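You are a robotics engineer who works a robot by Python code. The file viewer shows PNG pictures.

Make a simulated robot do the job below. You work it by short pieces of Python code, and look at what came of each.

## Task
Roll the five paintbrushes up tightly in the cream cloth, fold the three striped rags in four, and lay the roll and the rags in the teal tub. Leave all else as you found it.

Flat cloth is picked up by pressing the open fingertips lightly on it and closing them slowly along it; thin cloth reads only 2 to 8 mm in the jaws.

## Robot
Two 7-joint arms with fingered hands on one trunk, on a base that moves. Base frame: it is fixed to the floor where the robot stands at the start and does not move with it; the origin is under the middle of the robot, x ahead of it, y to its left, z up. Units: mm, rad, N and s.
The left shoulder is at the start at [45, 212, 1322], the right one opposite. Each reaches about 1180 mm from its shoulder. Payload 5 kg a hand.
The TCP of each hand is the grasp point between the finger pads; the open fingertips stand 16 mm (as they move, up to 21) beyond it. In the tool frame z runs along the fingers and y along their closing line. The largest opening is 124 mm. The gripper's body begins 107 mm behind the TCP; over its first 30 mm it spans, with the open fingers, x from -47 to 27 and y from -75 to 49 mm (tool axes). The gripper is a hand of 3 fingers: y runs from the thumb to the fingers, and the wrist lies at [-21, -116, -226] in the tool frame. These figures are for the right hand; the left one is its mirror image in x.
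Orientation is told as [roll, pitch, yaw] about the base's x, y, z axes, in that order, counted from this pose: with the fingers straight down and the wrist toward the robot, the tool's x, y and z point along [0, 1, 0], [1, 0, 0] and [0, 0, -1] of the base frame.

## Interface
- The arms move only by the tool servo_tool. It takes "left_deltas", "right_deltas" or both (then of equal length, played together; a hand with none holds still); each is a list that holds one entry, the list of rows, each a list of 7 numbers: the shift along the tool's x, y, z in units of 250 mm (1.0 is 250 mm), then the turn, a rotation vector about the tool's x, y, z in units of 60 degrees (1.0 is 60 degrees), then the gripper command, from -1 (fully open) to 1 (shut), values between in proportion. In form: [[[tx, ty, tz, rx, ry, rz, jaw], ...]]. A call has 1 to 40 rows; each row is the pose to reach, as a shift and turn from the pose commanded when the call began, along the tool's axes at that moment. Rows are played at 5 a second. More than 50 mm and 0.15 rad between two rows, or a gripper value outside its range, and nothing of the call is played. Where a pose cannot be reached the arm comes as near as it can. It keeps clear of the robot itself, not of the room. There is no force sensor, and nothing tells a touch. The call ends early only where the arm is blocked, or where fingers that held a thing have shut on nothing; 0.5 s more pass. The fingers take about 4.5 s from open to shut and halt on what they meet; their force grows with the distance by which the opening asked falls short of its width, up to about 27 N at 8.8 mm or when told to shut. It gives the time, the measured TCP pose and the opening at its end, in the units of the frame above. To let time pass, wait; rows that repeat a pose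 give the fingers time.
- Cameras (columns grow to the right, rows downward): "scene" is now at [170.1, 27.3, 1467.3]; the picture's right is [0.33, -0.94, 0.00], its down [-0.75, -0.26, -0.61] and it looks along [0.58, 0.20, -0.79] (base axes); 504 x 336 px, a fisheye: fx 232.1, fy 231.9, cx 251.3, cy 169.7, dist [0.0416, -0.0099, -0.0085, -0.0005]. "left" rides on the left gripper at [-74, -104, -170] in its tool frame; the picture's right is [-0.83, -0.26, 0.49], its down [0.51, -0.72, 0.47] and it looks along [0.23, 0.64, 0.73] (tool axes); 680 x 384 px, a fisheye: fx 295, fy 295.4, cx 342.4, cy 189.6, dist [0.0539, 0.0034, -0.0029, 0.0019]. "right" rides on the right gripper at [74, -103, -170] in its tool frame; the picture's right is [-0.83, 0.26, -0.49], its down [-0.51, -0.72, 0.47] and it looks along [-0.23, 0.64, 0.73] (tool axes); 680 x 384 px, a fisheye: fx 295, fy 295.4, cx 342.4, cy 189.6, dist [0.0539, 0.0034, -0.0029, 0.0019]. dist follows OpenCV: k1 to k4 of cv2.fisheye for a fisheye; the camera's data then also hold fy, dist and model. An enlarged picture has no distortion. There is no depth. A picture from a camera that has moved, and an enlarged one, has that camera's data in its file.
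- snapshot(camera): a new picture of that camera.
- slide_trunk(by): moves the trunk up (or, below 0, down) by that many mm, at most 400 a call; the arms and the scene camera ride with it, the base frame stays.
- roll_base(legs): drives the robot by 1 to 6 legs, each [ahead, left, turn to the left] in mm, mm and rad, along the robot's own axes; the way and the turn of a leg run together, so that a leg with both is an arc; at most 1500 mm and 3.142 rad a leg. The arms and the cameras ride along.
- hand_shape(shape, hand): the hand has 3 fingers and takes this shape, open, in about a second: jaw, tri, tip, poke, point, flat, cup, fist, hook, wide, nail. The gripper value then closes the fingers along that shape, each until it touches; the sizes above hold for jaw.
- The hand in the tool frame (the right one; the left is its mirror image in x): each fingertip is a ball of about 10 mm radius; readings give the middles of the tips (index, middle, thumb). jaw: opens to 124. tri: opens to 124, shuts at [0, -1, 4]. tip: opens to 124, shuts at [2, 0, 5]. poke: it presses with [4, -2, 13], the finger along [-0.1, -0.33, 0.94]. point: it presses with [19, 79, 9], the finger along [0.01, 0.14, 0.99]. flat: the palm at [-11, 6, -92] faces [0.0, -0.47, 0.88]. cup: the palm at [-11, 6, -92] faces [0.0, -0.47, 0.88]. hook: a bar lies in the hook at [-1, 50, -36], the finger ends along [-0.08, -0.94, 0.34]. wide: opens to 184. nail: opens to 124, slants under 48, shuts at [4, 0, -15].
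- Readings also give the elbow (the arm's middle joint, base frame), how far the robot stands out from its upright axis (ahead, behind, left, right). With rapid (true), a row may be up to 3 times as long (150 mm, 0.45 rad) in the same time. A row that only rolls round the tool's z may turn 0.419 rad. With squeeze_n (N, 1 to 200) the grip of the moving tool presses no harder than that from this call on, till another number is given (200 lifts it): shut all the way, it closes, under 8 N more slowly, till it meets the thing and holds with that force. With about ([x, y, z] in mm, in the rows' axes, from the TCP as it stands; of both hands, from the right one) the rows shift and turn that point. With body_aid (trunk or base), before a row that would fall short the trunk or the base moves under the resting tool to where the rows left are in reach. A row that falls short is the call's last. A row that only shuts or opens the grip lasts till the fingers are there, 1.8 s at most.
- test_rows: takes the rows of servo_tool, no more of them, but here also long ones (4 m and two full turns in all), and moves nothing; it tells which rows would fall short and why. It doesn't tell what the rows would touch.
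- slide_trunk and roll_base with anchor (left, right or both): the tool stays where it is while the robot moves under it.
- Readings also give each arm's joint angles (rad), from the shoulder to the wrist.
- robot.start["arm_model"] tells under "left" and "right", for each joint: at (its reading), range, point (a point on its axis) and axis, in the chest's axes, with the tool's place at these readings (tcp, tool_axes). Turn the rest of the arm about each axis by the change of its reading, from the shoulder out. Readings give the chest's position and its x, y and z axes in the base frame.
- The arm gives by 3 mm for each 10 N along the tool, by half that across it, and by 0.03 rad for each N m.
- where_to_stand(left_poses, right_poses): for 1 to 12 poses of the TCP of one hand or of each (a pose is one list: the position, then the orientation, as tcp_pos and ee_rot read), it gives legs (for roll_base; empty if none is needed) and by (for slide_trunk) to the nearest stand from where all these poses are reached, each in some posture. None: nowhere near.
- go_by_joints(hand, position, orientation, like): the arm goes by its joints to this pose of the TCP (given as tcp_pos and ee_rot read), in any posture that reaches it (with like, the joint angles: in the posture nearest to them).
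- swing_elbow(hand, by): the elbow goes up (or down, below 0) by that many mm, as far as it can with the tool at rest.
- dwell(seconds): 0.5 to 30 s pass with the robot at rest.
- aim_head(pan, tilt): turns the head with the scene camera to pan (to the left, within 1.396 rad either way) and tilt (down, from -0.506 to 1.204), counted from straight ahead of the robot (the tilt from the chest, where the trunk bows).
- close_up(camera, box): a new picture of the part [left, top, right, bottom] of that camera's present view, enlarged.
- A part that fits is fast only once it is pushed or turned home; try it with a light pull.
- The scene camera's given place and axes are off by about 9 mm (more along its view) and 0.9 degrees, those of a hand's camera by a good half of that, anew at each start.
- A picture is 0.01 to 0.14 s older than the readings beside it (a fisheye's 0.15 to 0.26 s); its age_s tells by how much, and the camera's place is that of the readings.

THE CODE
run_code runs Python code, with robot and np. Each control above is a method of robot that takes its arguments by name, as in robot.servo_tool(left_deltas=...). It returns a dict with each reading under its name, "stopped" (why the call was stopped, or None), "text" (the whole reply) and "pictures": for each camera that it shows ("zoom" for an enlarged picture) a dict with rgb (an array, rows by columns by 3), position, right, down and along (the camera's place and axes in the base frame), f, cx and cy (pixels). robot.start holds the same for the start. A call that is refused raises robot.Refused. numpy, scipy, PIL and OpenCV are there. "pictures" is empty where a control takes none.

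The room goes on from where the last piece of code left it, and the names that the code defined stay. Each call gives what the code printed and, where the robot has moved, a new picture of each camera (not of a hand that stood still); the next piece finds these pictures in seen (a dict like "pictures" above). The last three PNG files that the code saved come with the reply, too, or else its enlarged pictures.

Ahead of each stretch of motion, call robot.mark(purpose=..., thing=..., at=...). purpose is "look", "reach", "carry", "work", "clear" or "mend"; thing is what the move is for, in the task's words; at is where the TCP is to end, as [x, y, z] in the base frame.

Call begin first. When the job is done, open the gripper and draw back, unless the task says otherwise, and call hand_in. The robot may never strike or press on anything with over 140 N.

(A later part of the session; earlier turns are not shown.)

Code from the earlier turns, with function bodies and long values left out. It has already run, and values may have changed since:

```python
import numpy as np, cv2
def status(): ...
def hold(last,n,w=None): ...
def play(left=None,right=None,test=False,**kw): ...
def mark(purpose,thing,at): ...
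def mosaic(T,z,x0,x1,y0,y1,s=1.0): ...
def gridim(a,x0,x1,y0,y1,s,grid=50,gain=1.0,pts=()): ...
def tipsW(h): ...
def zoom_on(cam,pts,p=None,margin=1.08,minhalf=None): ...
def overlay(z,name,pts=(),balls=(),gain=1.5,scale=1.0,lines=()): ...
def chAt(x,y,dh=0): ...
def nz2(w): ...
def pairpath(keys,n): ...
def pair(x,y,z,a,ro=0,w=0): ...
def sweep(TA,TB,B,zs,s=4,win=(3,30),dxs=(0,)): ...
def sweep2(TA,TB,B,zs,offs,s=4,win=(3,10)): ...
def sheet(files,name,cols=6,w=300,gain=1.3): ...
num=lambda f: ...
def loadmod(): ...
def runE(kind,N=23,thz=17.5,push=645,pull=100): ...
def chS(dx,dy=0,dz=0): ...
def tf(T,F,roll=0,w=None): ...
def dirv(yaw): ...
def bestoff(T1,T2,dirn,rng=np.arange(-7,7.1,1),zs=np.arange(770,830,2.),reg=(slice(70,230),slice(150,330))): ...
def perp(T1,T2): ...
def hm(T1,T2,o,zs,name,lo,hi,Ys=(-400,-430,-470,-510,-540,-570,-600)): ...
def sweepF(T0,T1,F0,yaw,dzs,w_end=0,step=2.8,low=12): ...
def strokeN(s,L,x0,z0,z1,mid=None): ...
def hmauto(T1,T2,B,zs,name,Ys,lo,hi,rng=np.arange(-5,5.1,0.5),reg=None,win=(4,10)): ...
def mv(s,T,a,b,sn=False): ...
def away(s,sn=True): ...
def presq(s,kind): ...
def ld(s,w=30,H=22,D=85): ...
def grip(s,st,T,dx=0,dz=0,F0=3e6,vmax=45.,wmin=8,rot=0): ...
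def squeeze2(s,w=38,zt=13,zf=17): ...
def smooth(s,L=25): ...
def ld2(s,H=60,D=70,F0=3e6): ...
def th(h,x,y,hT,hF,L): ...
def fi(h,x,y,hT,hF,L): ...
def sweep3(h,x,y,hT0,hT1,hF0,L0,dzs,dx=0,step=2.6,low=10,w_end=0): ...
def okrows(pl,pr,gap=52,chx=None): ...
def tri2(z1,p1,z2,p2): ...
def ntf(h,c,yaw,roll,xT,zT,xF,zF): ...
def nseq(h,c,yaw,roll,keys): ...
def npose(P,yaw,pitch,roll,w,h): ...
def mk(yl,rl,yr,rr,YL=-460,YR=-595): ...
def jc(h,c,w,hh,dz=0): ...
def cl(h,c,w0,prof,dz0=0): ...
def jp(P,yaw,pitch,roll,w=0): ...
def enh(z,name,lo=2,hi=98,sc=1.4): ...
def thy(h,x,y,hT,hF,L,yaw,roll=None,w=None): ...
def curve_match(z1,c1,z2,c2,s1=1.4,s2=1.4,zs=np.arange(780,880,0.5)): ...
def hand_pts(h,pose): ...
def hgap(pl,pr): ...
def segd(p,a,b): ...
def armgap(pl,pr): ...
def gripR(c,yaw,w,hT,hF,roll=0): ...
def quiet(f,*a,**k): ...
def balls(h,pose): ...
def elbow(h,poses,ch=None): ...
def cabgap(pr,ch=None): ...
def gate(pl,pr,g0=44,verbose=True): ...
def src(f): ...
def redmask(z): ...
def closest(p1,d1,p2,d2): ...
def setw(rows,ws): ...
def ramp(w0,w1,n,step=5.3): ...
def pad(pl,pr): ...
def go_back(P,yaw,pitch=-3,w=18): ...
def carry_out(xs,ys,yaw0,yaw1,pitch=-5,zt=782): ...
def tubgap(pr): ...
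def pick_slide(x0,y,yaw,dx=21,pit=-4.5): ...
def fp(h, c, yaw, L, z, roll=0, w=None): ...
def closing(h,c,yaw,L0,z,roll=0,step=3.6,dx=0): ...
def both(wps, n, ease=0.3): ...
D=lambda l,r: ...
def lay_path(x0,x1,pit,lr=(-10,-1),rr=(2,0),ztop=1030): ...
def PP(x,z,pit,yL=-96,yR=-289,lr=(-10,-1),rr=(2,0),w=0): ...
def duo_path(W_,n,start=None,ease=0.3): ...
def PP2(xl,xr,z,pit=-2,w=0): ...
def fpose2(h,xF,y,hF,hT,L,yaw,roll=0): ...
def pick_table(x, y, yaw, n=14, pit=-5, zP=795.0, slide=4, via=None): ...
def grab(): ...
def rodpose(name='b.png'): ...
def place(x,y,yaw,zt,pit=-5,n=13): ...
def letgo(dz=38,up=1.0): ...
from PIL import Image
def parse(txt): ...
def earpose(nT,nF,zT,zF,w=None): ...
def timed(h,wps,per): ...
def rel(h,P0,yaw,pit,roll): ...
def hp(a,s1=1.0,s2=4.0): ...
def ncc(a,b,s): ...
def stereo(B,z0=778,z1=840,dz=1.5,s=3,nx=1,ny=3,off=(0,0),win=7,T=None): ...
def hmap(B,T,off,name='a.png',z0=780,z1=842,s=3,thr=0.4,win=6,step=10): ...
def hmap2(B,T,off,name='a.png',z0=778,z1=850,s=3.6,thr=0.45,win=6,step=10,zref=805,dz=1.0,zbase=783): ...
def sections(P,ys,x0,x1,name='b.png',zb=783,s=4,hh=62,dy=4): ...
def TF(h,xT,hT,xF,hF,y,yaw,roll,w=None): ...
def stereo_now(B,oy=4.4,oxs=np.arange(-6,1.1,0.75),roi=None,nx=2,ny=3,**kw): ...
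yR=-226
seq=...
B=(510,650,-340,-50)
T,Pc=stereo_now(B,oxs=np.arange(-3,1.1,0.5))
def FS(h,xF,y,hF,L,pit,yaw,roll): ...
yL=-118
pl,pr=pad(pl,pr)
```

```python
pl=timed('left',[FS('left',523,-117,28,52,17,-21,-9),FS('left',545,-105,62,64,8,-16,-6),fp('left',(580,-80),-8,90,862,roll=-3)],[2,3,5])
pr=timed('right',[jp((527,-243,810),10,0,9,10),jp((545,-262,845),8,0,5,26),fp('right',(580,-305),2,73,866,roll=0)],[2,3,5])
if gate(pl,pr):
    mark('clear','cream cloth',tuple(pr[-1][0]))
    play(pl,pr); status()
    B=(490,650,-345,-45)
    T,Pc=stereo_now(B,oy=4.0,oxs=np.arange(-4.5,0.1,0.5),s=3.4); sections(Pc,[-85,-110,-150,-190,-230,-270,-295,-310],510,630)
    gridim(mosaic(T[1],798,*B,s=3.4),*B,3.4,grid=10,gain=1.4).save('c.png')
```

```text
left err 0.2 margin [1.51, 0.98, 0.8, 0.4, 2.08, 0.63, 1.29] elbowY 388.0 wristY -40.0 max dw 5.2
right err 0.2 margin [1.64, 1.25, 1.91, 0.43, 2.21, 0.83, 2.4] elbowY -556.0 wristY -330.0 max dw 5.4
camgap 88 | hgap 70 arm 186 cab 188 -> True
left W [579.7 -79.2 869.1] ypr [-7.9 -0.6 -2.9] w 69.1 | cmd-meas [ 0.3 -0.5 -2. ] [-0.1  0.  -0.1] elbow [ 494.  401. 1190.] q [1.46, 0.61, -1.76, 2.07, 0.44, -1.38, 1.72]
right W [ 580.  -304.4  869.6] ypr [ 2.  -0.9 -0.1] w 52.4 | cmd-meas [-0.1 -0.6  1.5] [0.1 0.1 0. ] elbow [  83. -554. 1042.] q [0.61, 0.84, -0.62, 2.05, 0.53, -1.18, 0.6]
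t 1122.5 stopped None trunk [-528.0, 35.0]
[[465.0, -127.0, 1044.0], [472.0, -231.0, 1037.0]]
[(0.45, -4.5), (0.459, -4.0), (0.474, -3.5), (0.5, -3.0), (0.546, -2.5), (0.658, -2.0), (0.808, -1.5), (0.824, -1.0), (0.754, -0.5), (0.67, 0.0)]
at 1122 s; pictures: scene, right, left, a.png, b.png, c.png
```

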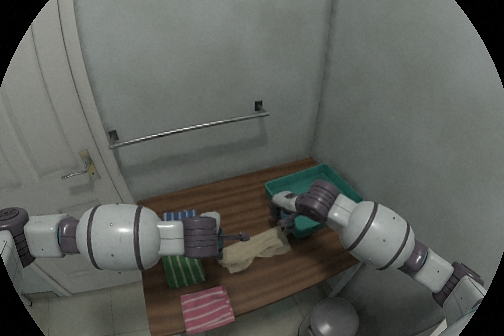

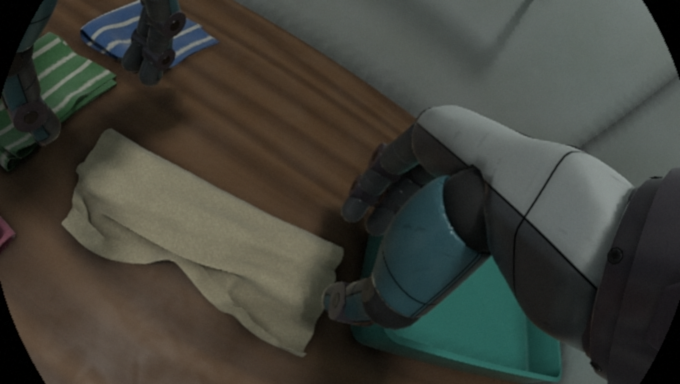

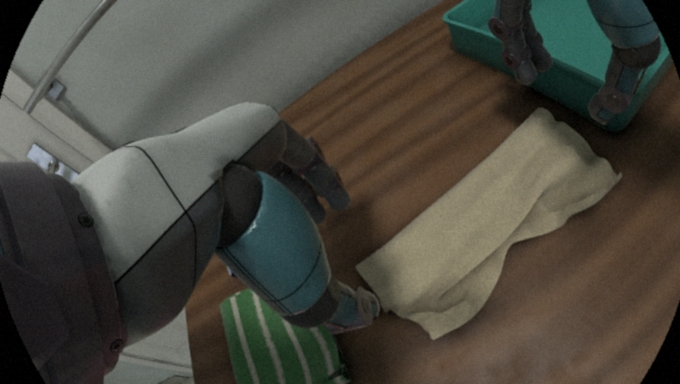

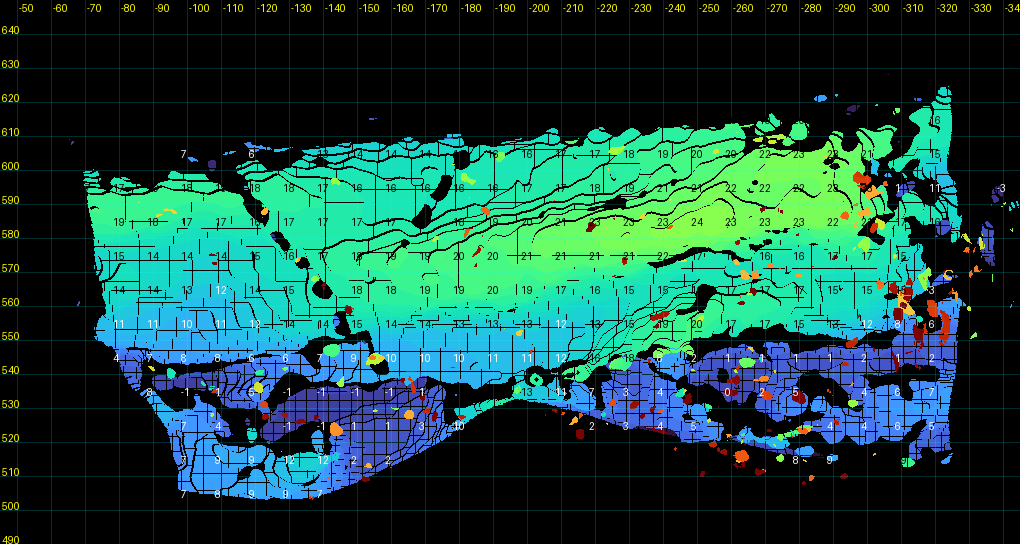

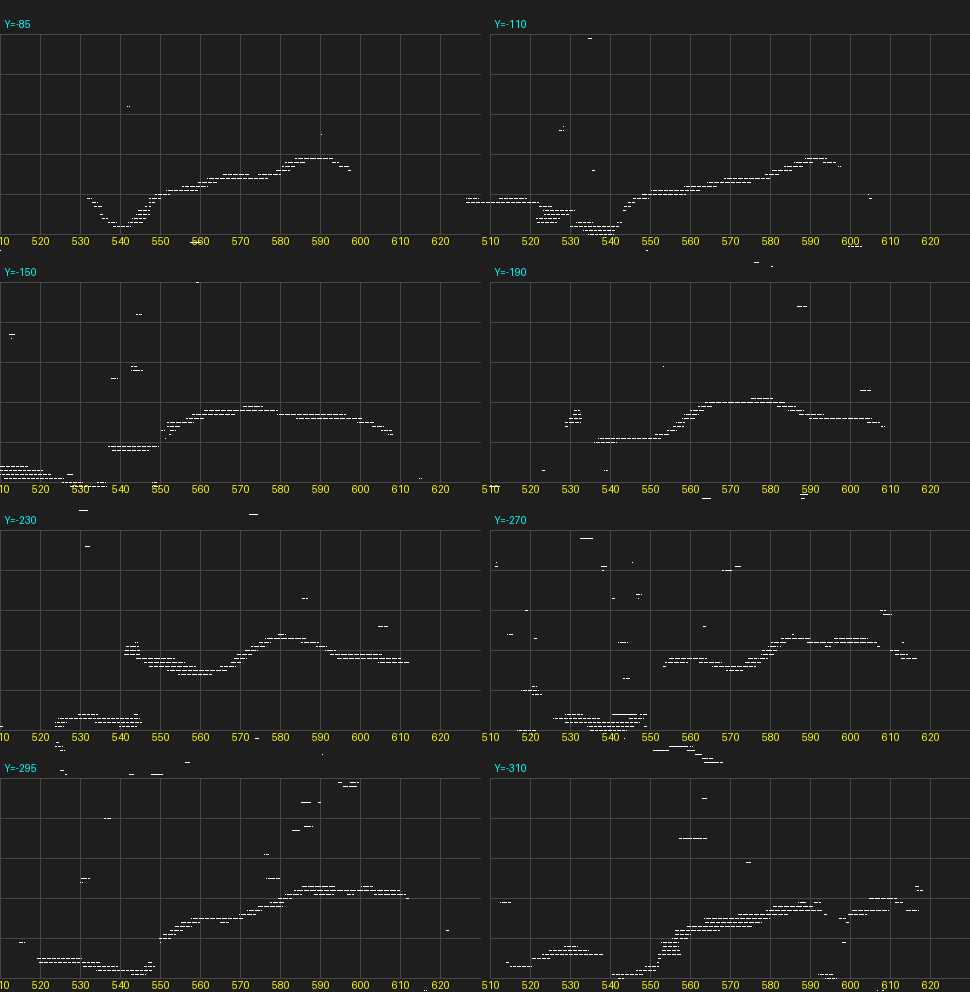

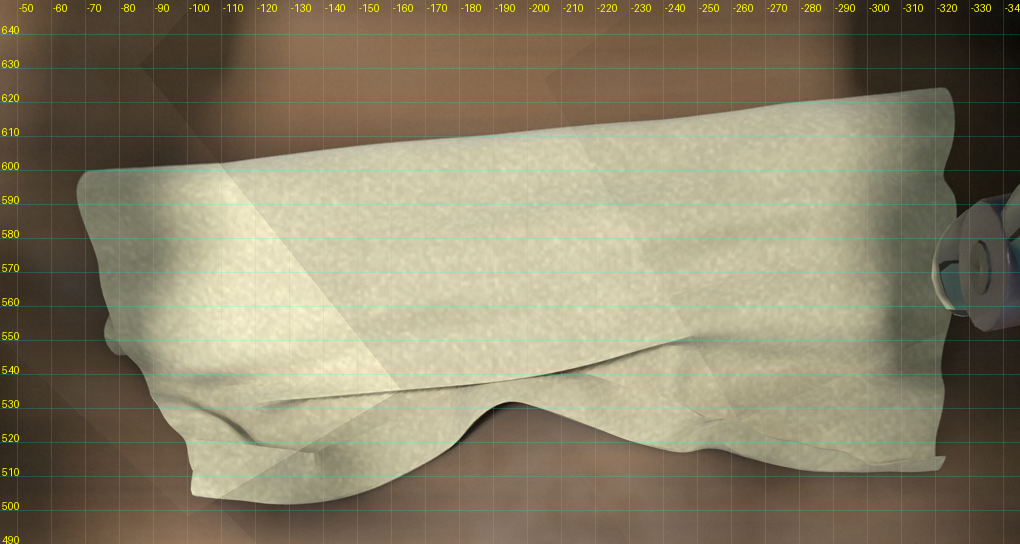

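```python
def JT(h,xT,hT,xF,hF,y,yaw,roll,w=None):
    # heights above the real table top; the left arm sits about 2 mm above its command
    zb=782.6 if h=='right' else 779.0
    t=np.tan(np.radians(yaw)); xm=(xT+xF)/2
    return tuple(tf((xT,y+(xT-xm)*t,zb+hT),(xF,y+(xF-xm)*t,zb+hF),roll=roll,w=w))
yl,yr=-120,-268
pl=timed('left',[JT('left',531,55,624,54,-108,-11,-4),JT('left',531,24,623,23,yl,-12,-5),JT('left',531,15.5,622,13.5,yl,-12,-5)],[4,3,2])
pr=timed('right',[JT('right',541,57,635,56,-283,9,3),JT('right',537,24,637,23,yr,13,5),JT('right',537,15.5,636,13.5,yr,13,5)],[4,3,2])
n=8
for k in range(1,n+1):
    f=k/n
    pl.append(JT('left',531+13*f,15,622-14*f,13.5,yl,-12,-5)); pr.append(JT('right',537+18*f,15,636-18*f,13.5,yr,13,5))
pl+=hold(pl[-1],1); pr+=hold(pr[-1],1)
print(pl[-1][2],pr[-1][2])
if gate(pl,pr):
    mark('work','roll',tuple(pr[-1][0]))
    play(pl,pr,squeeze_n=8); status(); print(tipsW('left')); print(tipsW('right'))
    z=zoom_on('left',[(500,-130,780),(500,-330,780),(640,-330,780),(540,-230,825),(640,-130,780)]); overlay(z,'b.png',gain=1.4,scale=1.2)
    z=zoom_on('right',[(500,-60,780),(500,-260,780),(640,-60,780),(640,-260,825)]); overlay(z,'a.png',gain=1.5,scale=1.2)
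    z=zoom_on('scene',[(500,-60,785),(660,-60,785),(500,-330,785),(660,-330,825)]); overlay(z,'c.png',gain=1.25,scale=1.8)
```

```text
45.44698981358263 44.67455591592784
left err 0.2 margin [1.52, 0.93, 0.77, 0.46, 2.43, 0.65, 1.29] elbowY 367.0 wristY -57.0 max dw 3.5
right err 0.2 margin [1.77, 1.2, 1.86, 0.49, 2.16, 0.84, 2.43] elbowY -553.0 wristY -334.0 max dw 5.5
camgap 77 | hgap 77 arm 184 cab 211 -> True
left W [ 575.2 -119.   801. ] ypr [-11.8   1.3  -4.8] w 43.4 | cmd-meas [ 1.  -0.6 -3.4] [-0.2  0.1 -0.2] elbow [ 493.  366. 1155.] q [1.39, 0.53, -1.79, 1.93, 0.39, -1.24, 1.7]
right W [ 587.2 -267.8  801. ] ypr [13.2  0.9  5.1] w 45.8 | cmd-meas [-0.5 -0.5  0.2] [-0.2  0.4 -0.2] elbow [  94. -538. 1028.] q [0.62, 0.8, -0.71, 1.89, 0.7, -0.99, 0.38]
t 1126.9 stopped None trunk [-528.0, 35.0]
[[ 604.9 -133.6  796.2]
 [ 609.9 -111.2  794.4]
 [ 544.6 -113.1  798.2]]
[[ 615.9 -252.4  796.2]
 [ 623.6 -274.5  795.2]
 [ 557.6 -274.1  798.7]]
at 1127 s; pictures: scene, right, left, b.png, a.png, c.png
```

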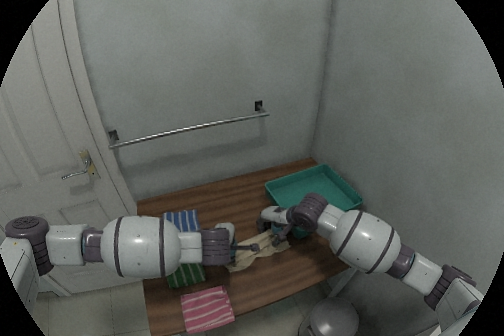

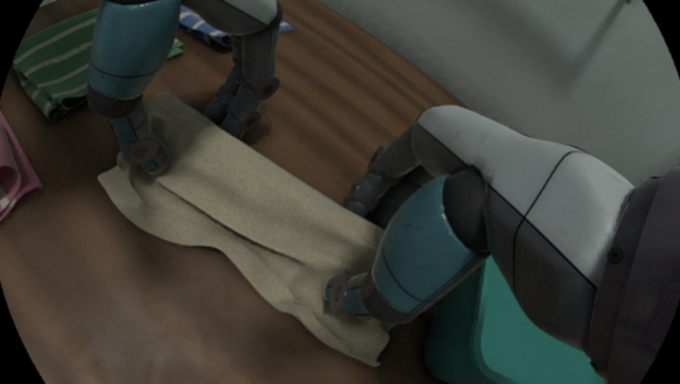

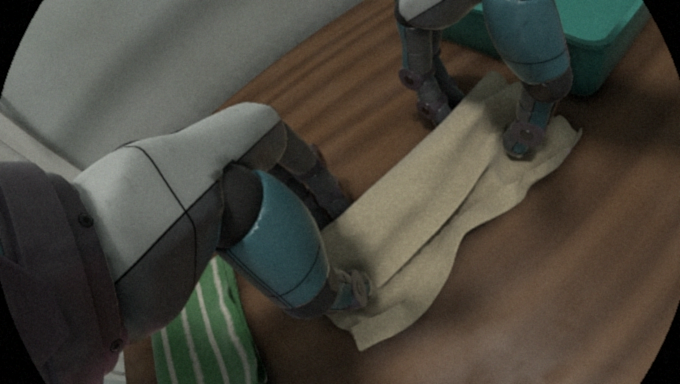

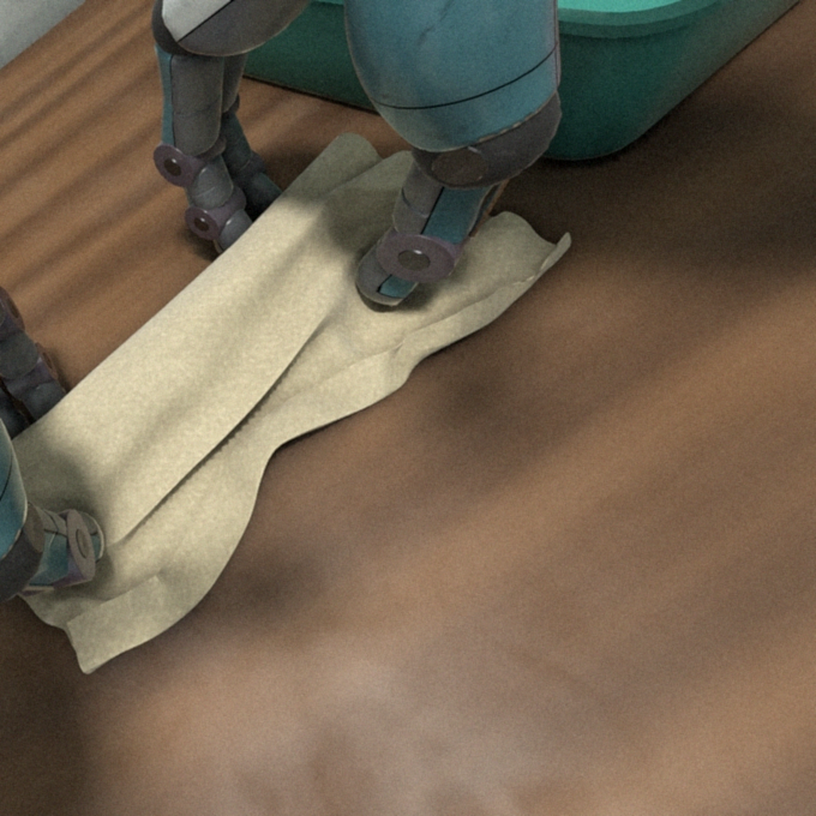

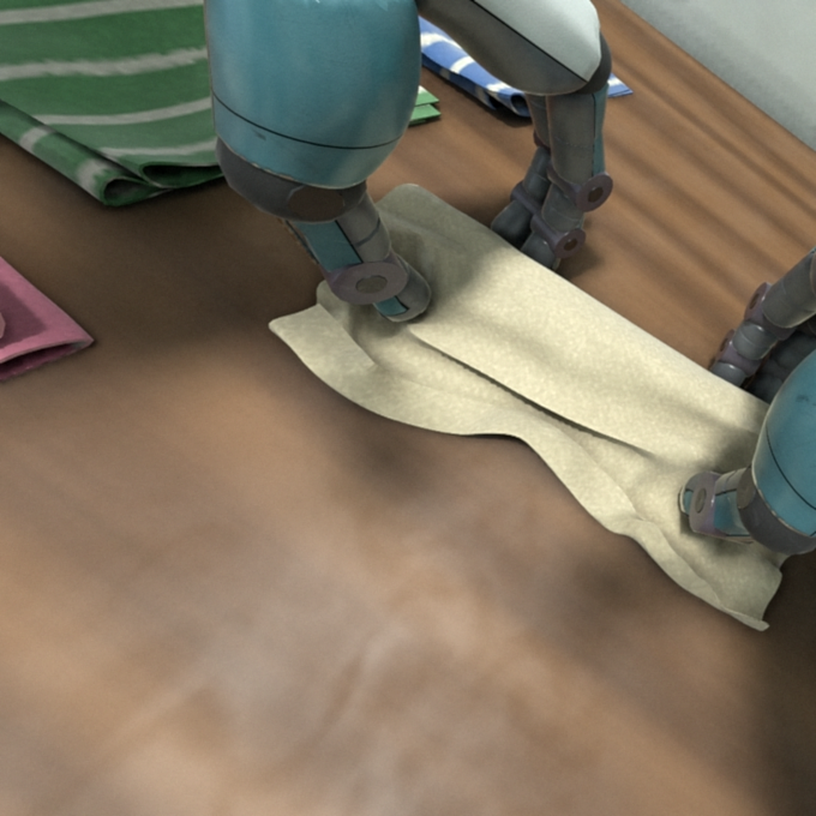

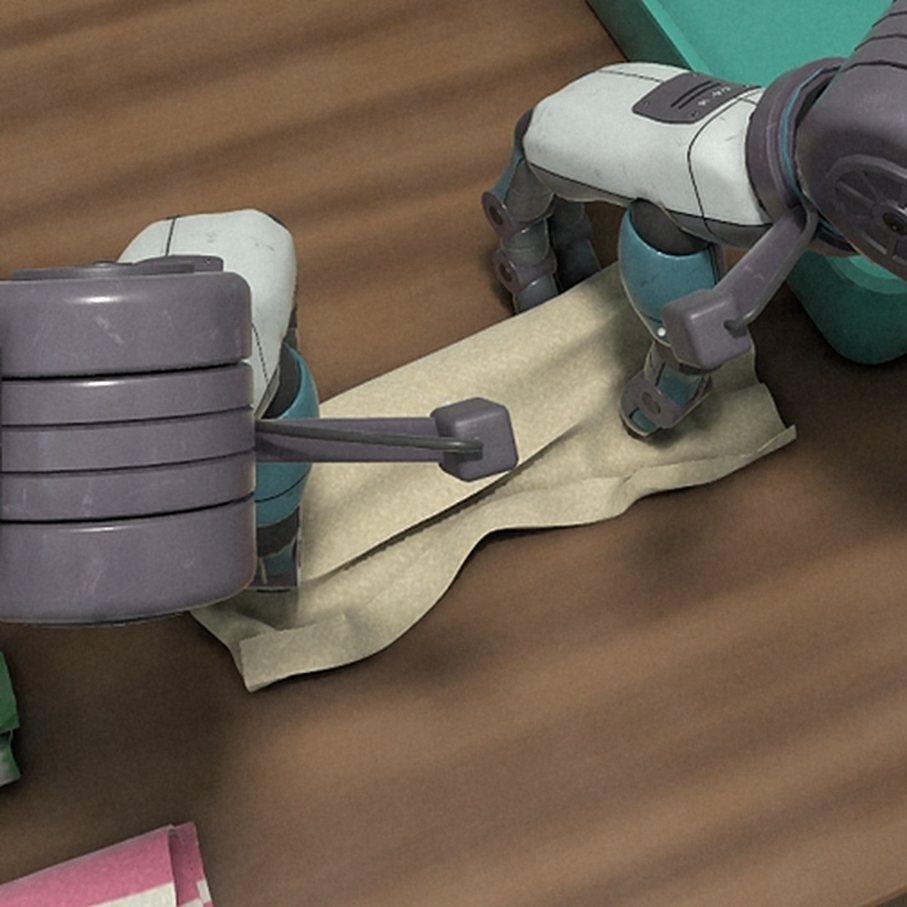

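```python
B=(490,650,-345,-45)
T,Pc=stereo_now(B,oy=4.5,oxs=np.arange(-4.0,0.6,0.5),s=3.4); sections(Pc,[-135,-150,-170,-190,-210,-230,-245,-300],510,630)
gridim(mosaic(T[1],798,*B,s=3.4),*B,3.4,grid=10,gain=1.4).save('c.png')
```

```text
[[464.0, -154.0, 982.0], [476.0, -231.0, 977.0]]
[(0.55, -4.0), (0.608, -3.5), (0.708, -3.0), (0.819, -2.5), (0.795, -2.0), (0.664, -1.5), (0.56, -1.0), (0.508, -0.5), (0.484, 0.0), (0.469, 0.5)]
at 1127 s; pictures: a.png, b.png, c.png
```

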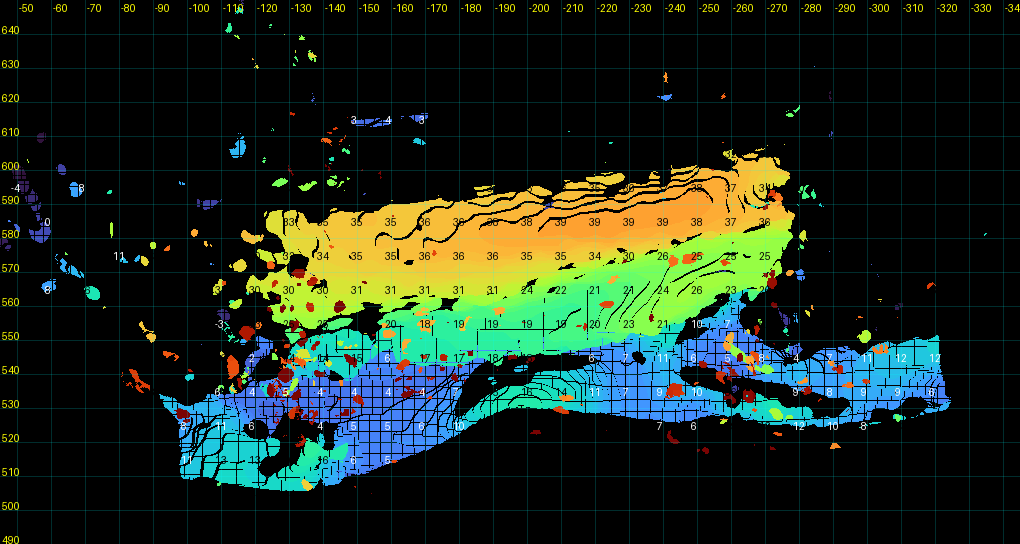

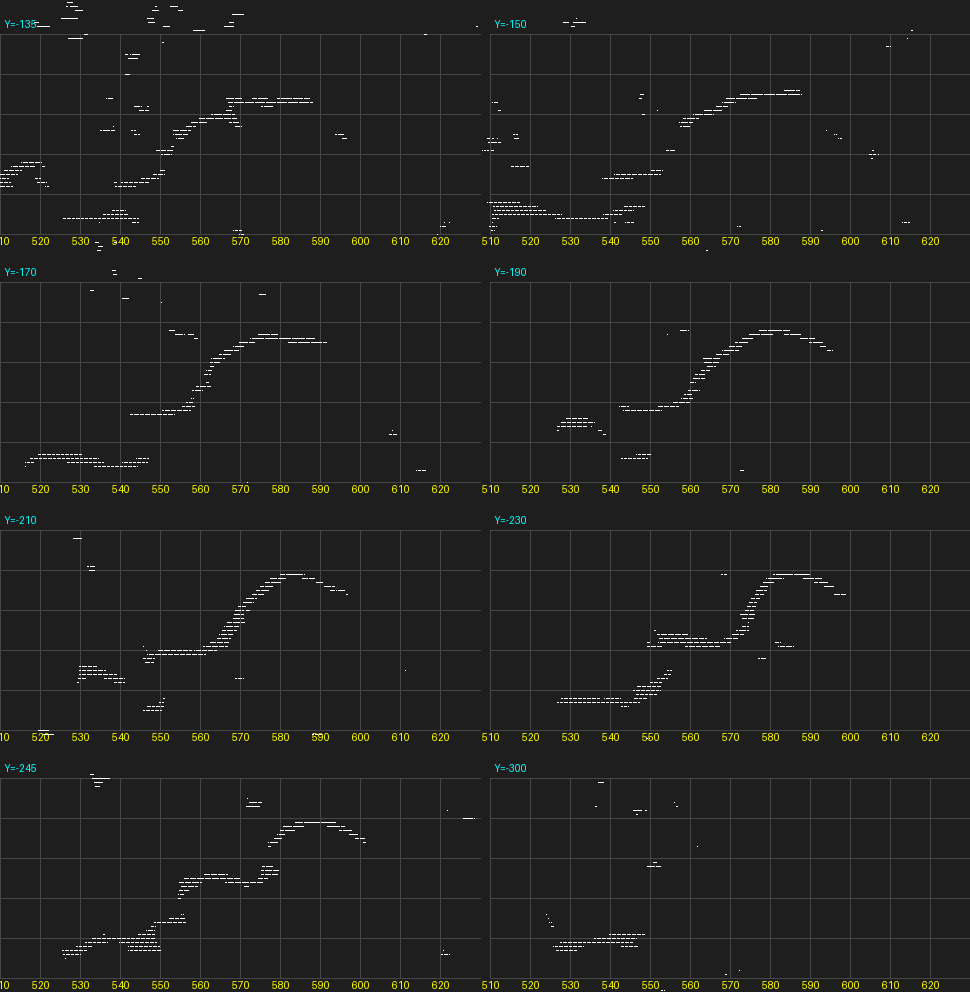

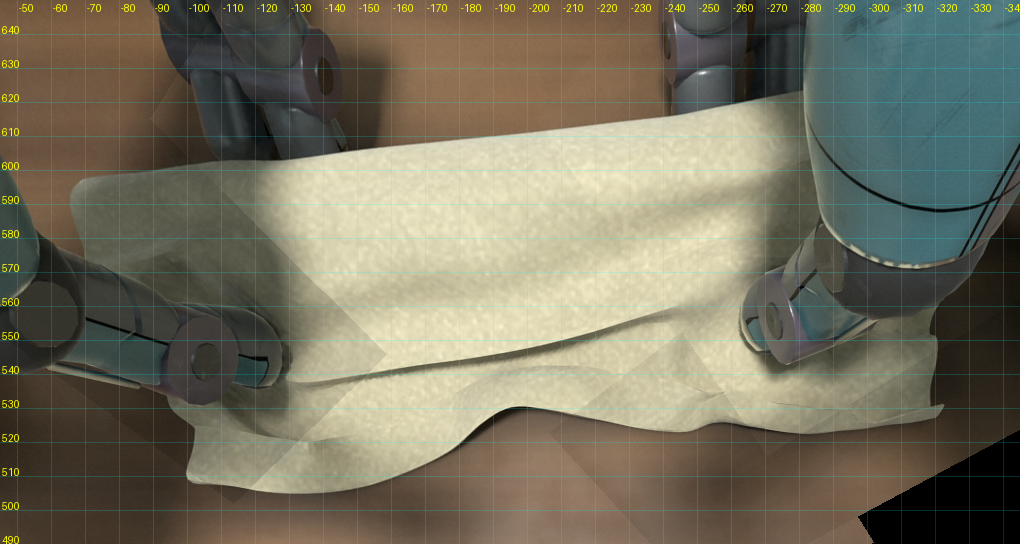

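```python
sl=[(539,15.5,608.5,14),(534,14.5,608.5,14),(532,11.5,609,14),(531,10.3,609,14)]+[(531-4.6*k,10.3,609,14) for k in range(1,8)]
sr=[(550,15.5,618.5,14),(545.5,14.5,618.5,14),(544,11,619,14),(543,9.4,619,14)]+[(543-4.6*k,9.4,619,14) for k in range(1,8)]
def JF(h,xT,hT,xF,hF,yF,yaw,roll):
    zb=782.6 if h=='right' else 779.0; t=np.tan(np.radians(yaw))
    return tuple(tf((xT,yF+(xT-xF)*t,zb+hT),(xF,yF,zb+hF),roll=roll))
pl=[JF('left',*q,-126.8,-12+0.2*i,-5) for i,q in enumerate(sl)]; pr=[JF('right',*q,-260.7,13-0.2*i,5) for i,q in enumerate(sr)]
if gate(pl,pr):
    mark('work','roll',tuple(pr[-1][0]))
    play(pl,pr,squeeze_n=200); status(); print(tipsW('left')); print(tipsW('right'))
    B=(470,640,-345,-45)
    T,Pc=stereo_now(B,oy=4.2,oxs=np.arange(-4.0,0.6,0.5),s=3.4); sections(Pc,[-135,-150,-170,-190,-210,-230,-245,-300],500,620)
    gridim(mosaic(T[1],798,*B,s=3.4),*B,3.4,grid=10,gain=1.4).save('c.png')
```

```text
left err 0.1 margin [1.58, 0.93, 0.76, 0.54, 2.48, 0.69, 1.22] elbowY 367.0 wristY -56.0 max dw 5.6
right err 0.1 margin [1.68, 1.21, 1.86, 0.56, 2.16, 1.0, 2.55] elbowY -546.0 wristY -337.0 max dw 5.6
camgap 79 | hgap 79 arm 186 cab 194 -> True
left W [ 553.6 -116.1  797.3] ypr [-9.9 -2.1 -4.8] w 91.8 | cmd-meas [ 0.2 -0.6 -1.8] [-0.1  0.3 -0.1] elbow [ 486.  368. 1139.] q [1.35, 0.53, -1.81, 1.98, 0.28, -1.33, 1.78]
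right W [ 565.5 -270.9  798.8] ypr [11.3 -2.4  5. ] w 92.8 | cmd-meas [-0.7 -0.7 -0.1] [ 0.   0.  -0.3] elbow [  61. -546. 1027.] q [0.53, 0.84, -0.67, 1.96, 0.62, -0.93, 0.45]
t 1129.7 stopped None trunk [-528.0, 35.0]
[[ 606.5 -133.3  795.2]
 [ 611.1 -110.2  793.4]
 [ 497.6 -107.2  791. ]]
[[ 616.2 -251.   797.3]
 [ 622.6 -275.4  796. ]
 [ 505.7 -282.3  793.4]]
[[434.0, -153.0, 972.0], [446.0, -232.0, 970.0]]
[(0.577, -4.0), (0.693, -3.5), (0.798, -3.0), (0.75, -2.5), (0.598, -2.0), (0.494, -1.5), (0.458, -1.0), (0.445, -0.5), (0.441, 0.0), (0.442, 0.5)]
at 1130 s; pictures: scene, right, left, a.png, b.png, c.png
```

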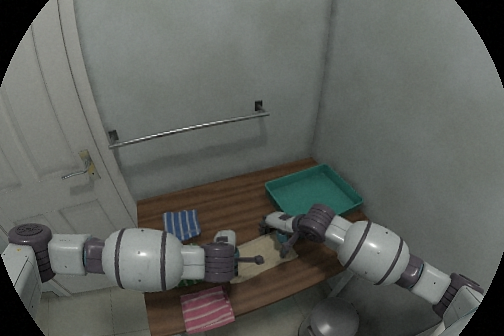

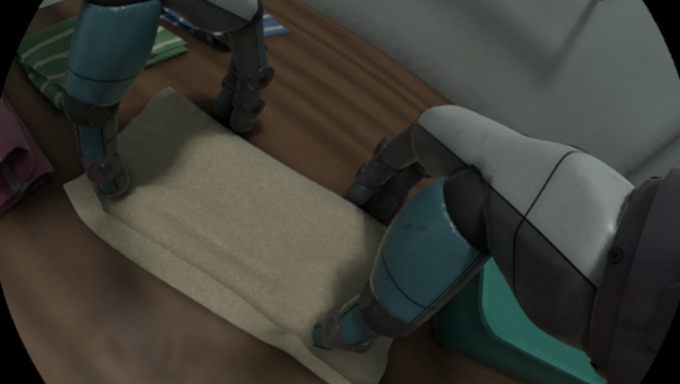

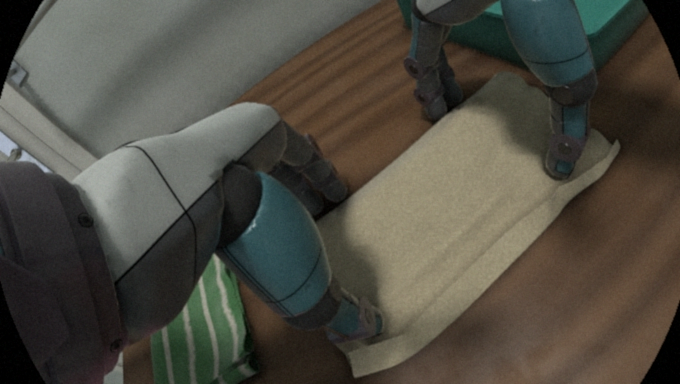

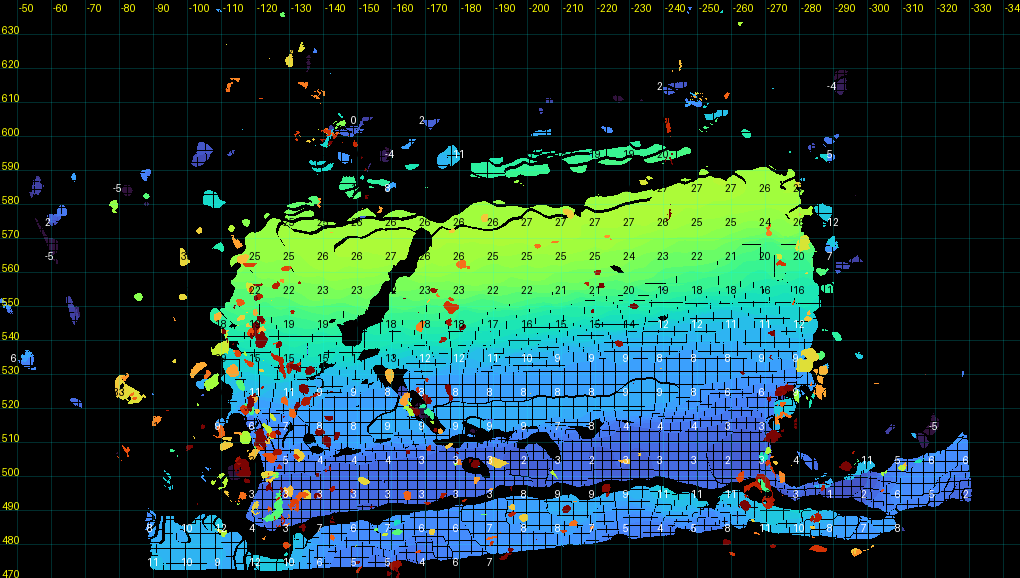

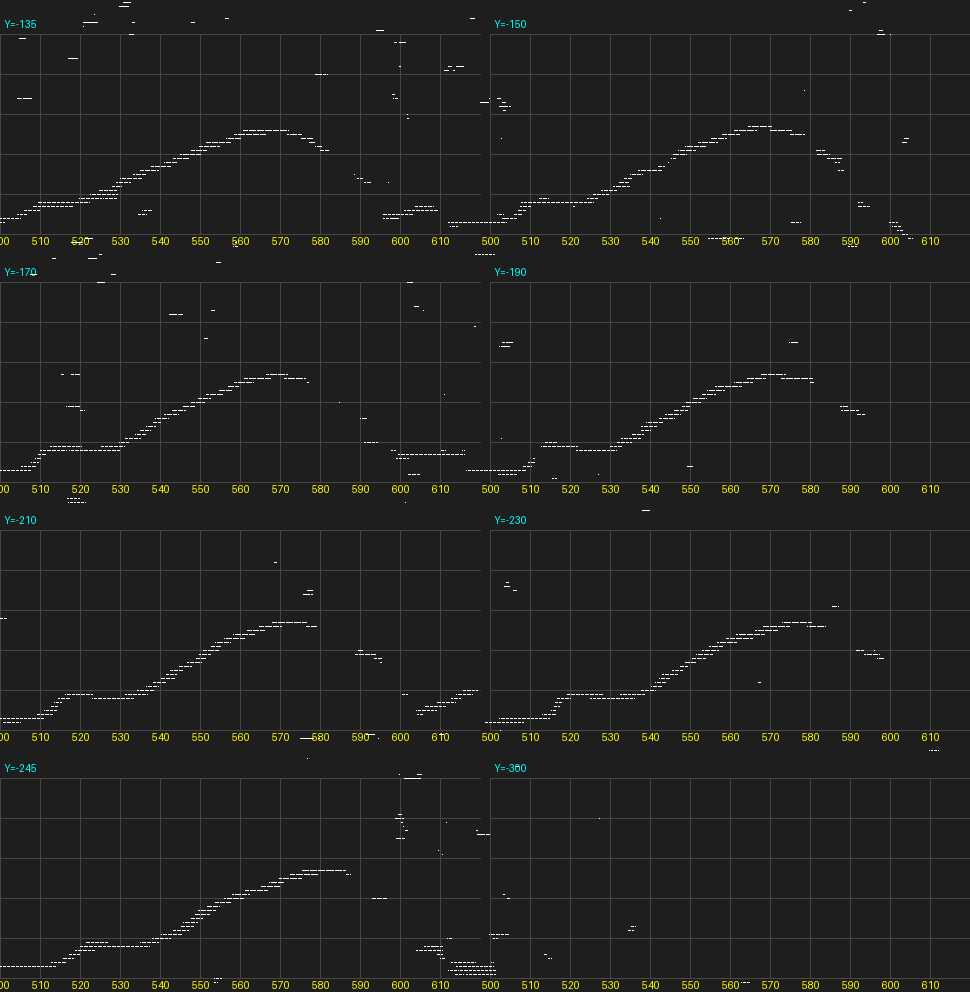

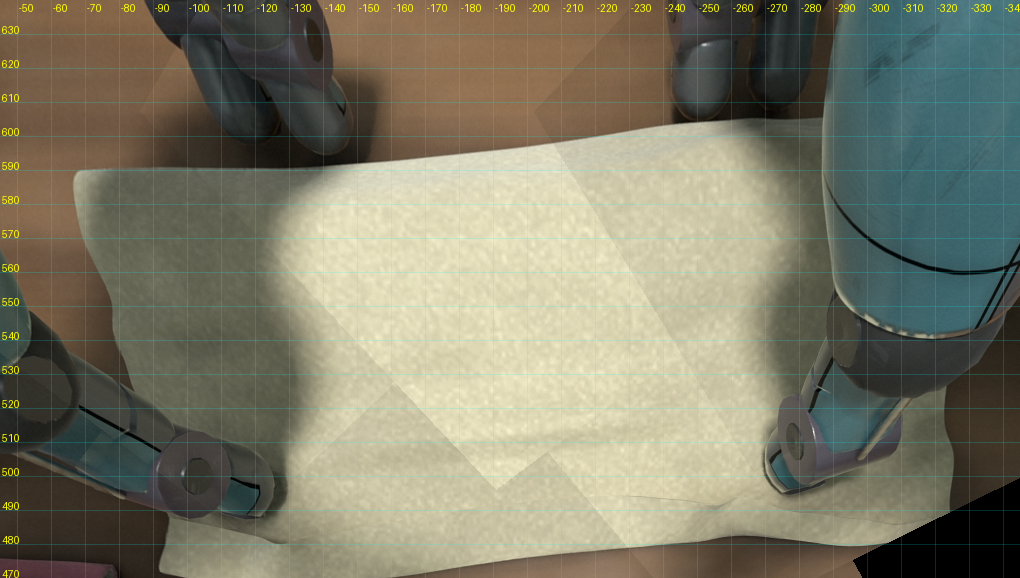

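```python
pl=timed('left',[JF('left',499,17,611,15,-126.8,-10,-5),JF('left',510,26,613,19,-112,-8,-3),JF('left',522,24,611,17,-79,-3,0)],[1,3,4])
pr=timed('right',[JF('right',511,16,621,15,-260.7,11,5),JF('right',522,26,625,19,-275,9,3),JF('right',538,24,627,17,-305,5,0)],[1,3,4])
if gate(pl,pr):
    mark('reach','roll',tuple(pr[-1][0]))
    play(pl,pr); status(); print(tipsW('left')); print(tipsW('right'))
    B=(470,640,-345,-45)
    T,Pc=stereo_now(B,oy=4.2,oxs=np.arange(-4.0,0.6,0.5),s=3.4); sections(Pc,[-78,-88,-100,-115,-280,-295,-305,-315],500,620)
    a=gridim(mosaic(T[1],800,*B,s=3.4),*B,3.4,grid=10,gain=1.5); b=gridim(mosaic(T[0],798,*B,s=3.4),*B,3.4,grid=10,gain=1.5)
    im=Image.new('RGB',(a.width,a.height*2)); im.paste(a,(0,0)); im.paste(b,(0,a.height)); im.save('c.png')
```

```text
left err 0.1 margin [1.57, 0.93, 0.77, 0.55, 2.39, 0.6, 1.25] elbowY 368.0 wristY -58.0 max dw 3.7
right err 0.1 margin [1.72, 1.21, 1.87, 0.57, 2.19, 0.87, 2.5] elbowY -545.0 wristY -339.0 max dw 3.7
camgap 76 | hgap 75 arm 182 cab 202 -> True
left W [567.1 -76.3 805.7] ypr [-3.   4.4  0.2] w 69.6 | cmd-meas [-0.2 -0.3 -1.8] [-0.2  0.1  0. ] elbow [ 491.  376. 1158.] q [1.39, 0.55, -1.77, 1.97, 0.47, -1.42, 1.75]
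right W [ 583.  -309.   806.7] ypr [5.3 4.4 0.1] w 69.8 | cmd-meas [-0.1  0.1  0.8] [-0.1  0.1 -0.3] elbow [  93. -542. 1032.] q [0.62, 0.81, -0.68, 1.91, 0.59, -1.13, 0.49]
t 1132.7 stopped None trunk [-528.0, 35.0]
[[610.8 -86.7 797.9]
 [611.6 -62.3 797.4]
 [521.4 -74.3 805. ]]
[[ 625.7 -296.8  798.7]
 [ 627.5 -319.8  798.2]
 [ 536.9 -313.   806.4]]
[[471.0, -144.0, 986.0], [487.0, -241.0, 983.0]]
[(0.574, -4.0), (0.64, -3.5), (0.718, -3.0), (0.792, -2.5), (0.777, -2.0), (0.624, -1.5), (0.483, -1.0), (0.444, -0.5), (0.436, 0.0), (0.431, 0.5)]
at 1133 s; pictures: scene, right, left, a.png, b.png, c.png
```

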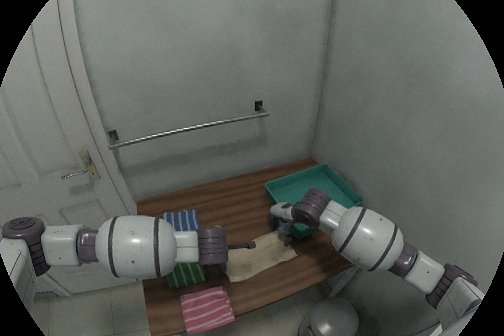

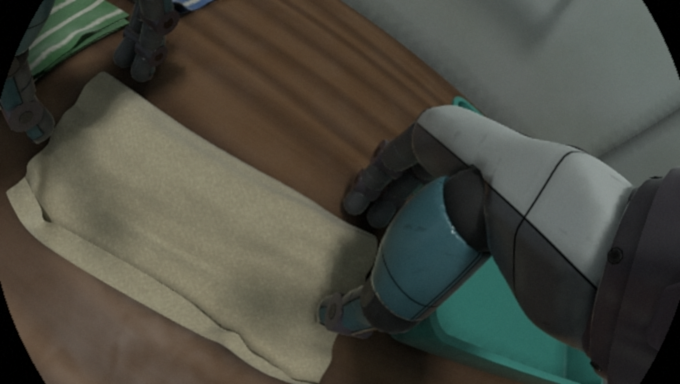

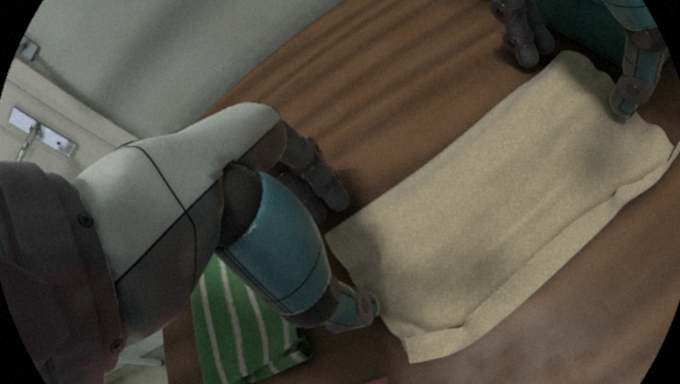

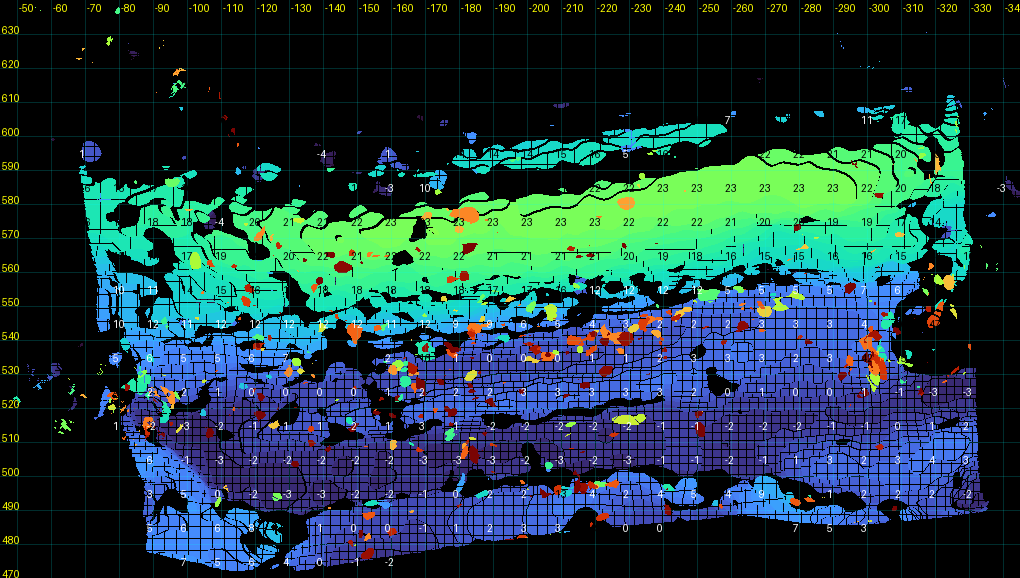

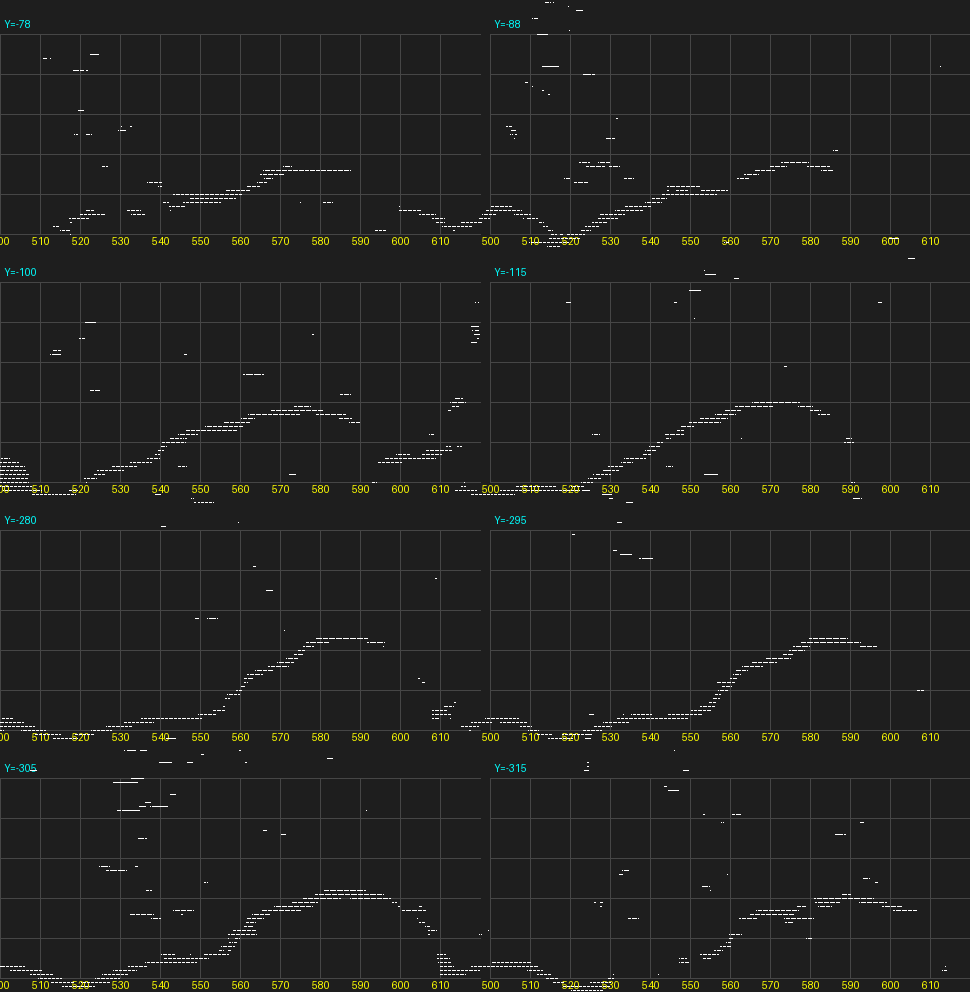

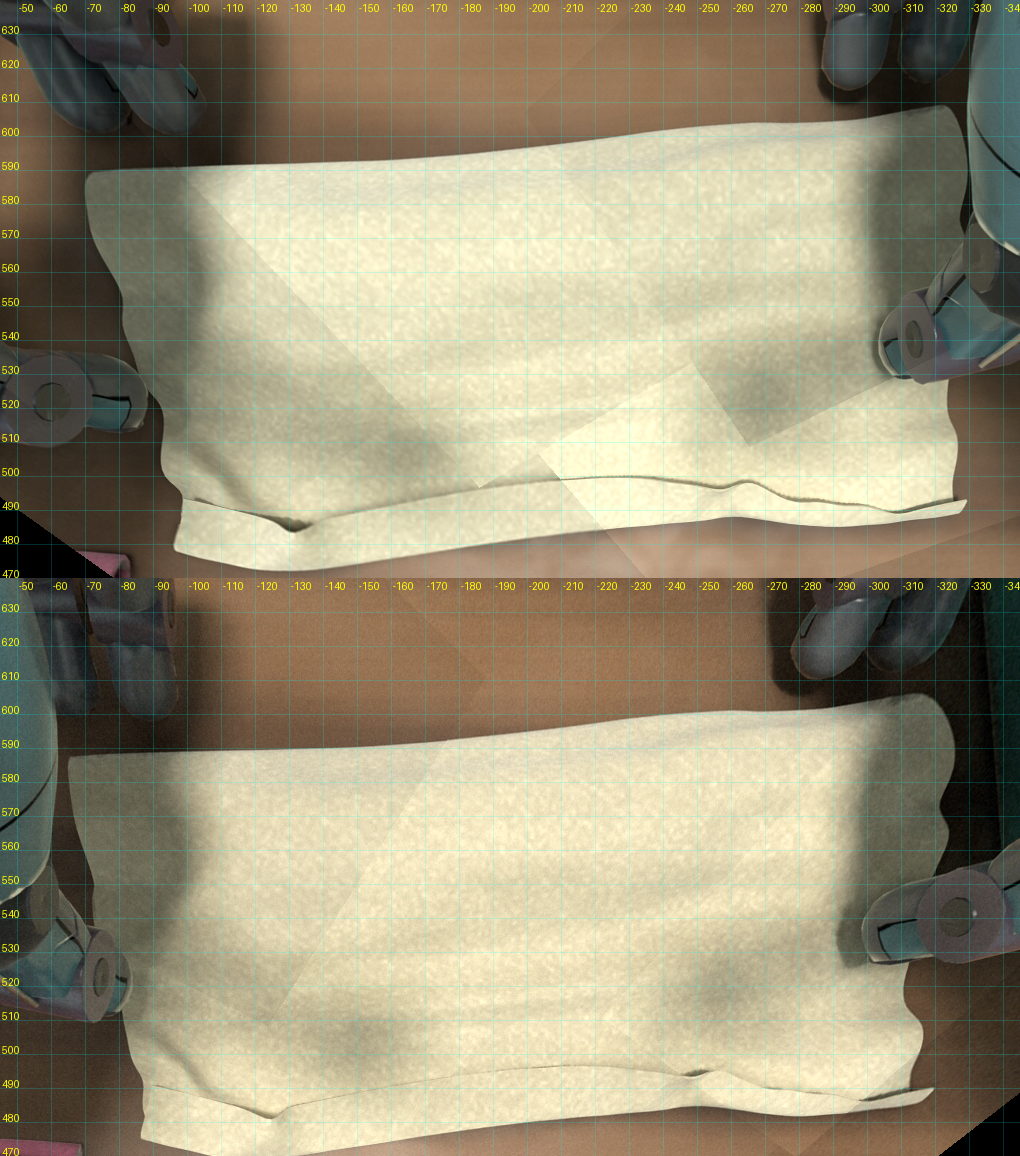

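```python
def endrows(h,xT0,xF0,xc,y,yaw,hT,hF,n):
    out=[]
    for k in range(n+1):
        f=k/n; xT=xT0+(xc-10-xT0)*f; xF=xF0+(xc+10-xF0)*f; up=3*max(0,(f-0.6)/0.4)
        out.append(JT(h,xT,hT+up,xF,hF+up,y,yaw,0))
    return out+hold(out[-1],3,0)
pl=[JT('left',520,18,607,14,-80,-2,0)]+endrows('left',520,603,571,-83,-1,12.6,12,16)
pr=[JT('right',538,18,624,15,-306.5,4,0)]+endrows('right',539,620,588,-305,3,13.2,13,16)
if gate(pl,pr):
    mark('reach','roll',tuple(pr[-1][0]))
    play(pl,pr,squeeze_n=200); status(); print(tipsW('left')); print(tipsW('right'))
    z=zoom_on('right',[(520,-55,780),(520,-160,780),(620,-55,780),(620,-160,825)]); overlay(z,'a.png',gain=1.6,scale=1.2)
    z=zoom_on('left',[(530,-230,780),(530,-335,780),(630,-230,780),(630,-335,825)]); overlay(z,'b.png',gain=1.6,scale=1.2)
    z=zoom_on('scene',[(500,-60,785),(640,-60,785),(500,-330,785),(640,-330,825)]); overlay(z,'c.png',gain=1.25,scale=1.8)
```

```text
left err 0.0 margin [1.6, 0.92, 0.77, 0.55, 2.44, 0.54, 1.17] elbowY 365.0 wristY -60.0 max dw 4.1
right err 0.0 margin [1.71, 1.2, 1.89, 0.57, 2.33, 0.91, 2.43] elbowY -541.0 wristY -335.0 max dw 5.2
camgap 82 | hgap 82 arm 186 cab 198 -> True
left W [571.4 -82.3 800.4] ypr [-1.   1.6  0. ] w 8.4 | cmd-meas [-0.3 -0.7 -1.7] [ 0.   0.1 -0. ] elbow [ 490.  367. 1149.] q [1.37, 0.53, -1.78, 1.95, 0.41, -1.45, 1.8]
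right W [ 588.4 -304.6  802.4] ypr [3.  0.5 0.3] w 4.8 | cmd-meas [-0.3 -0.4  0.7] [-0.3  0.  -0. ] elbow [  82. -536. 1022.] q [0.58, 0.8, -0.67, 1.92, 0.51, -1.08, 0.56]
t 1139.2 stopped None trunk [-528.0, 35.0]
[[584.  -90.4 796.4]
 [581.5 -67.4 797.7]
 [565.9 -82.1 800.7]]
[[ 601.9 -296.6  797.3]
 [ 598.6 -319.9  799.2]
 [ 585.2 -306.1  802.2]]
at 1139 s; pictures: scene, right, left, a.png, b.png, c.png
```

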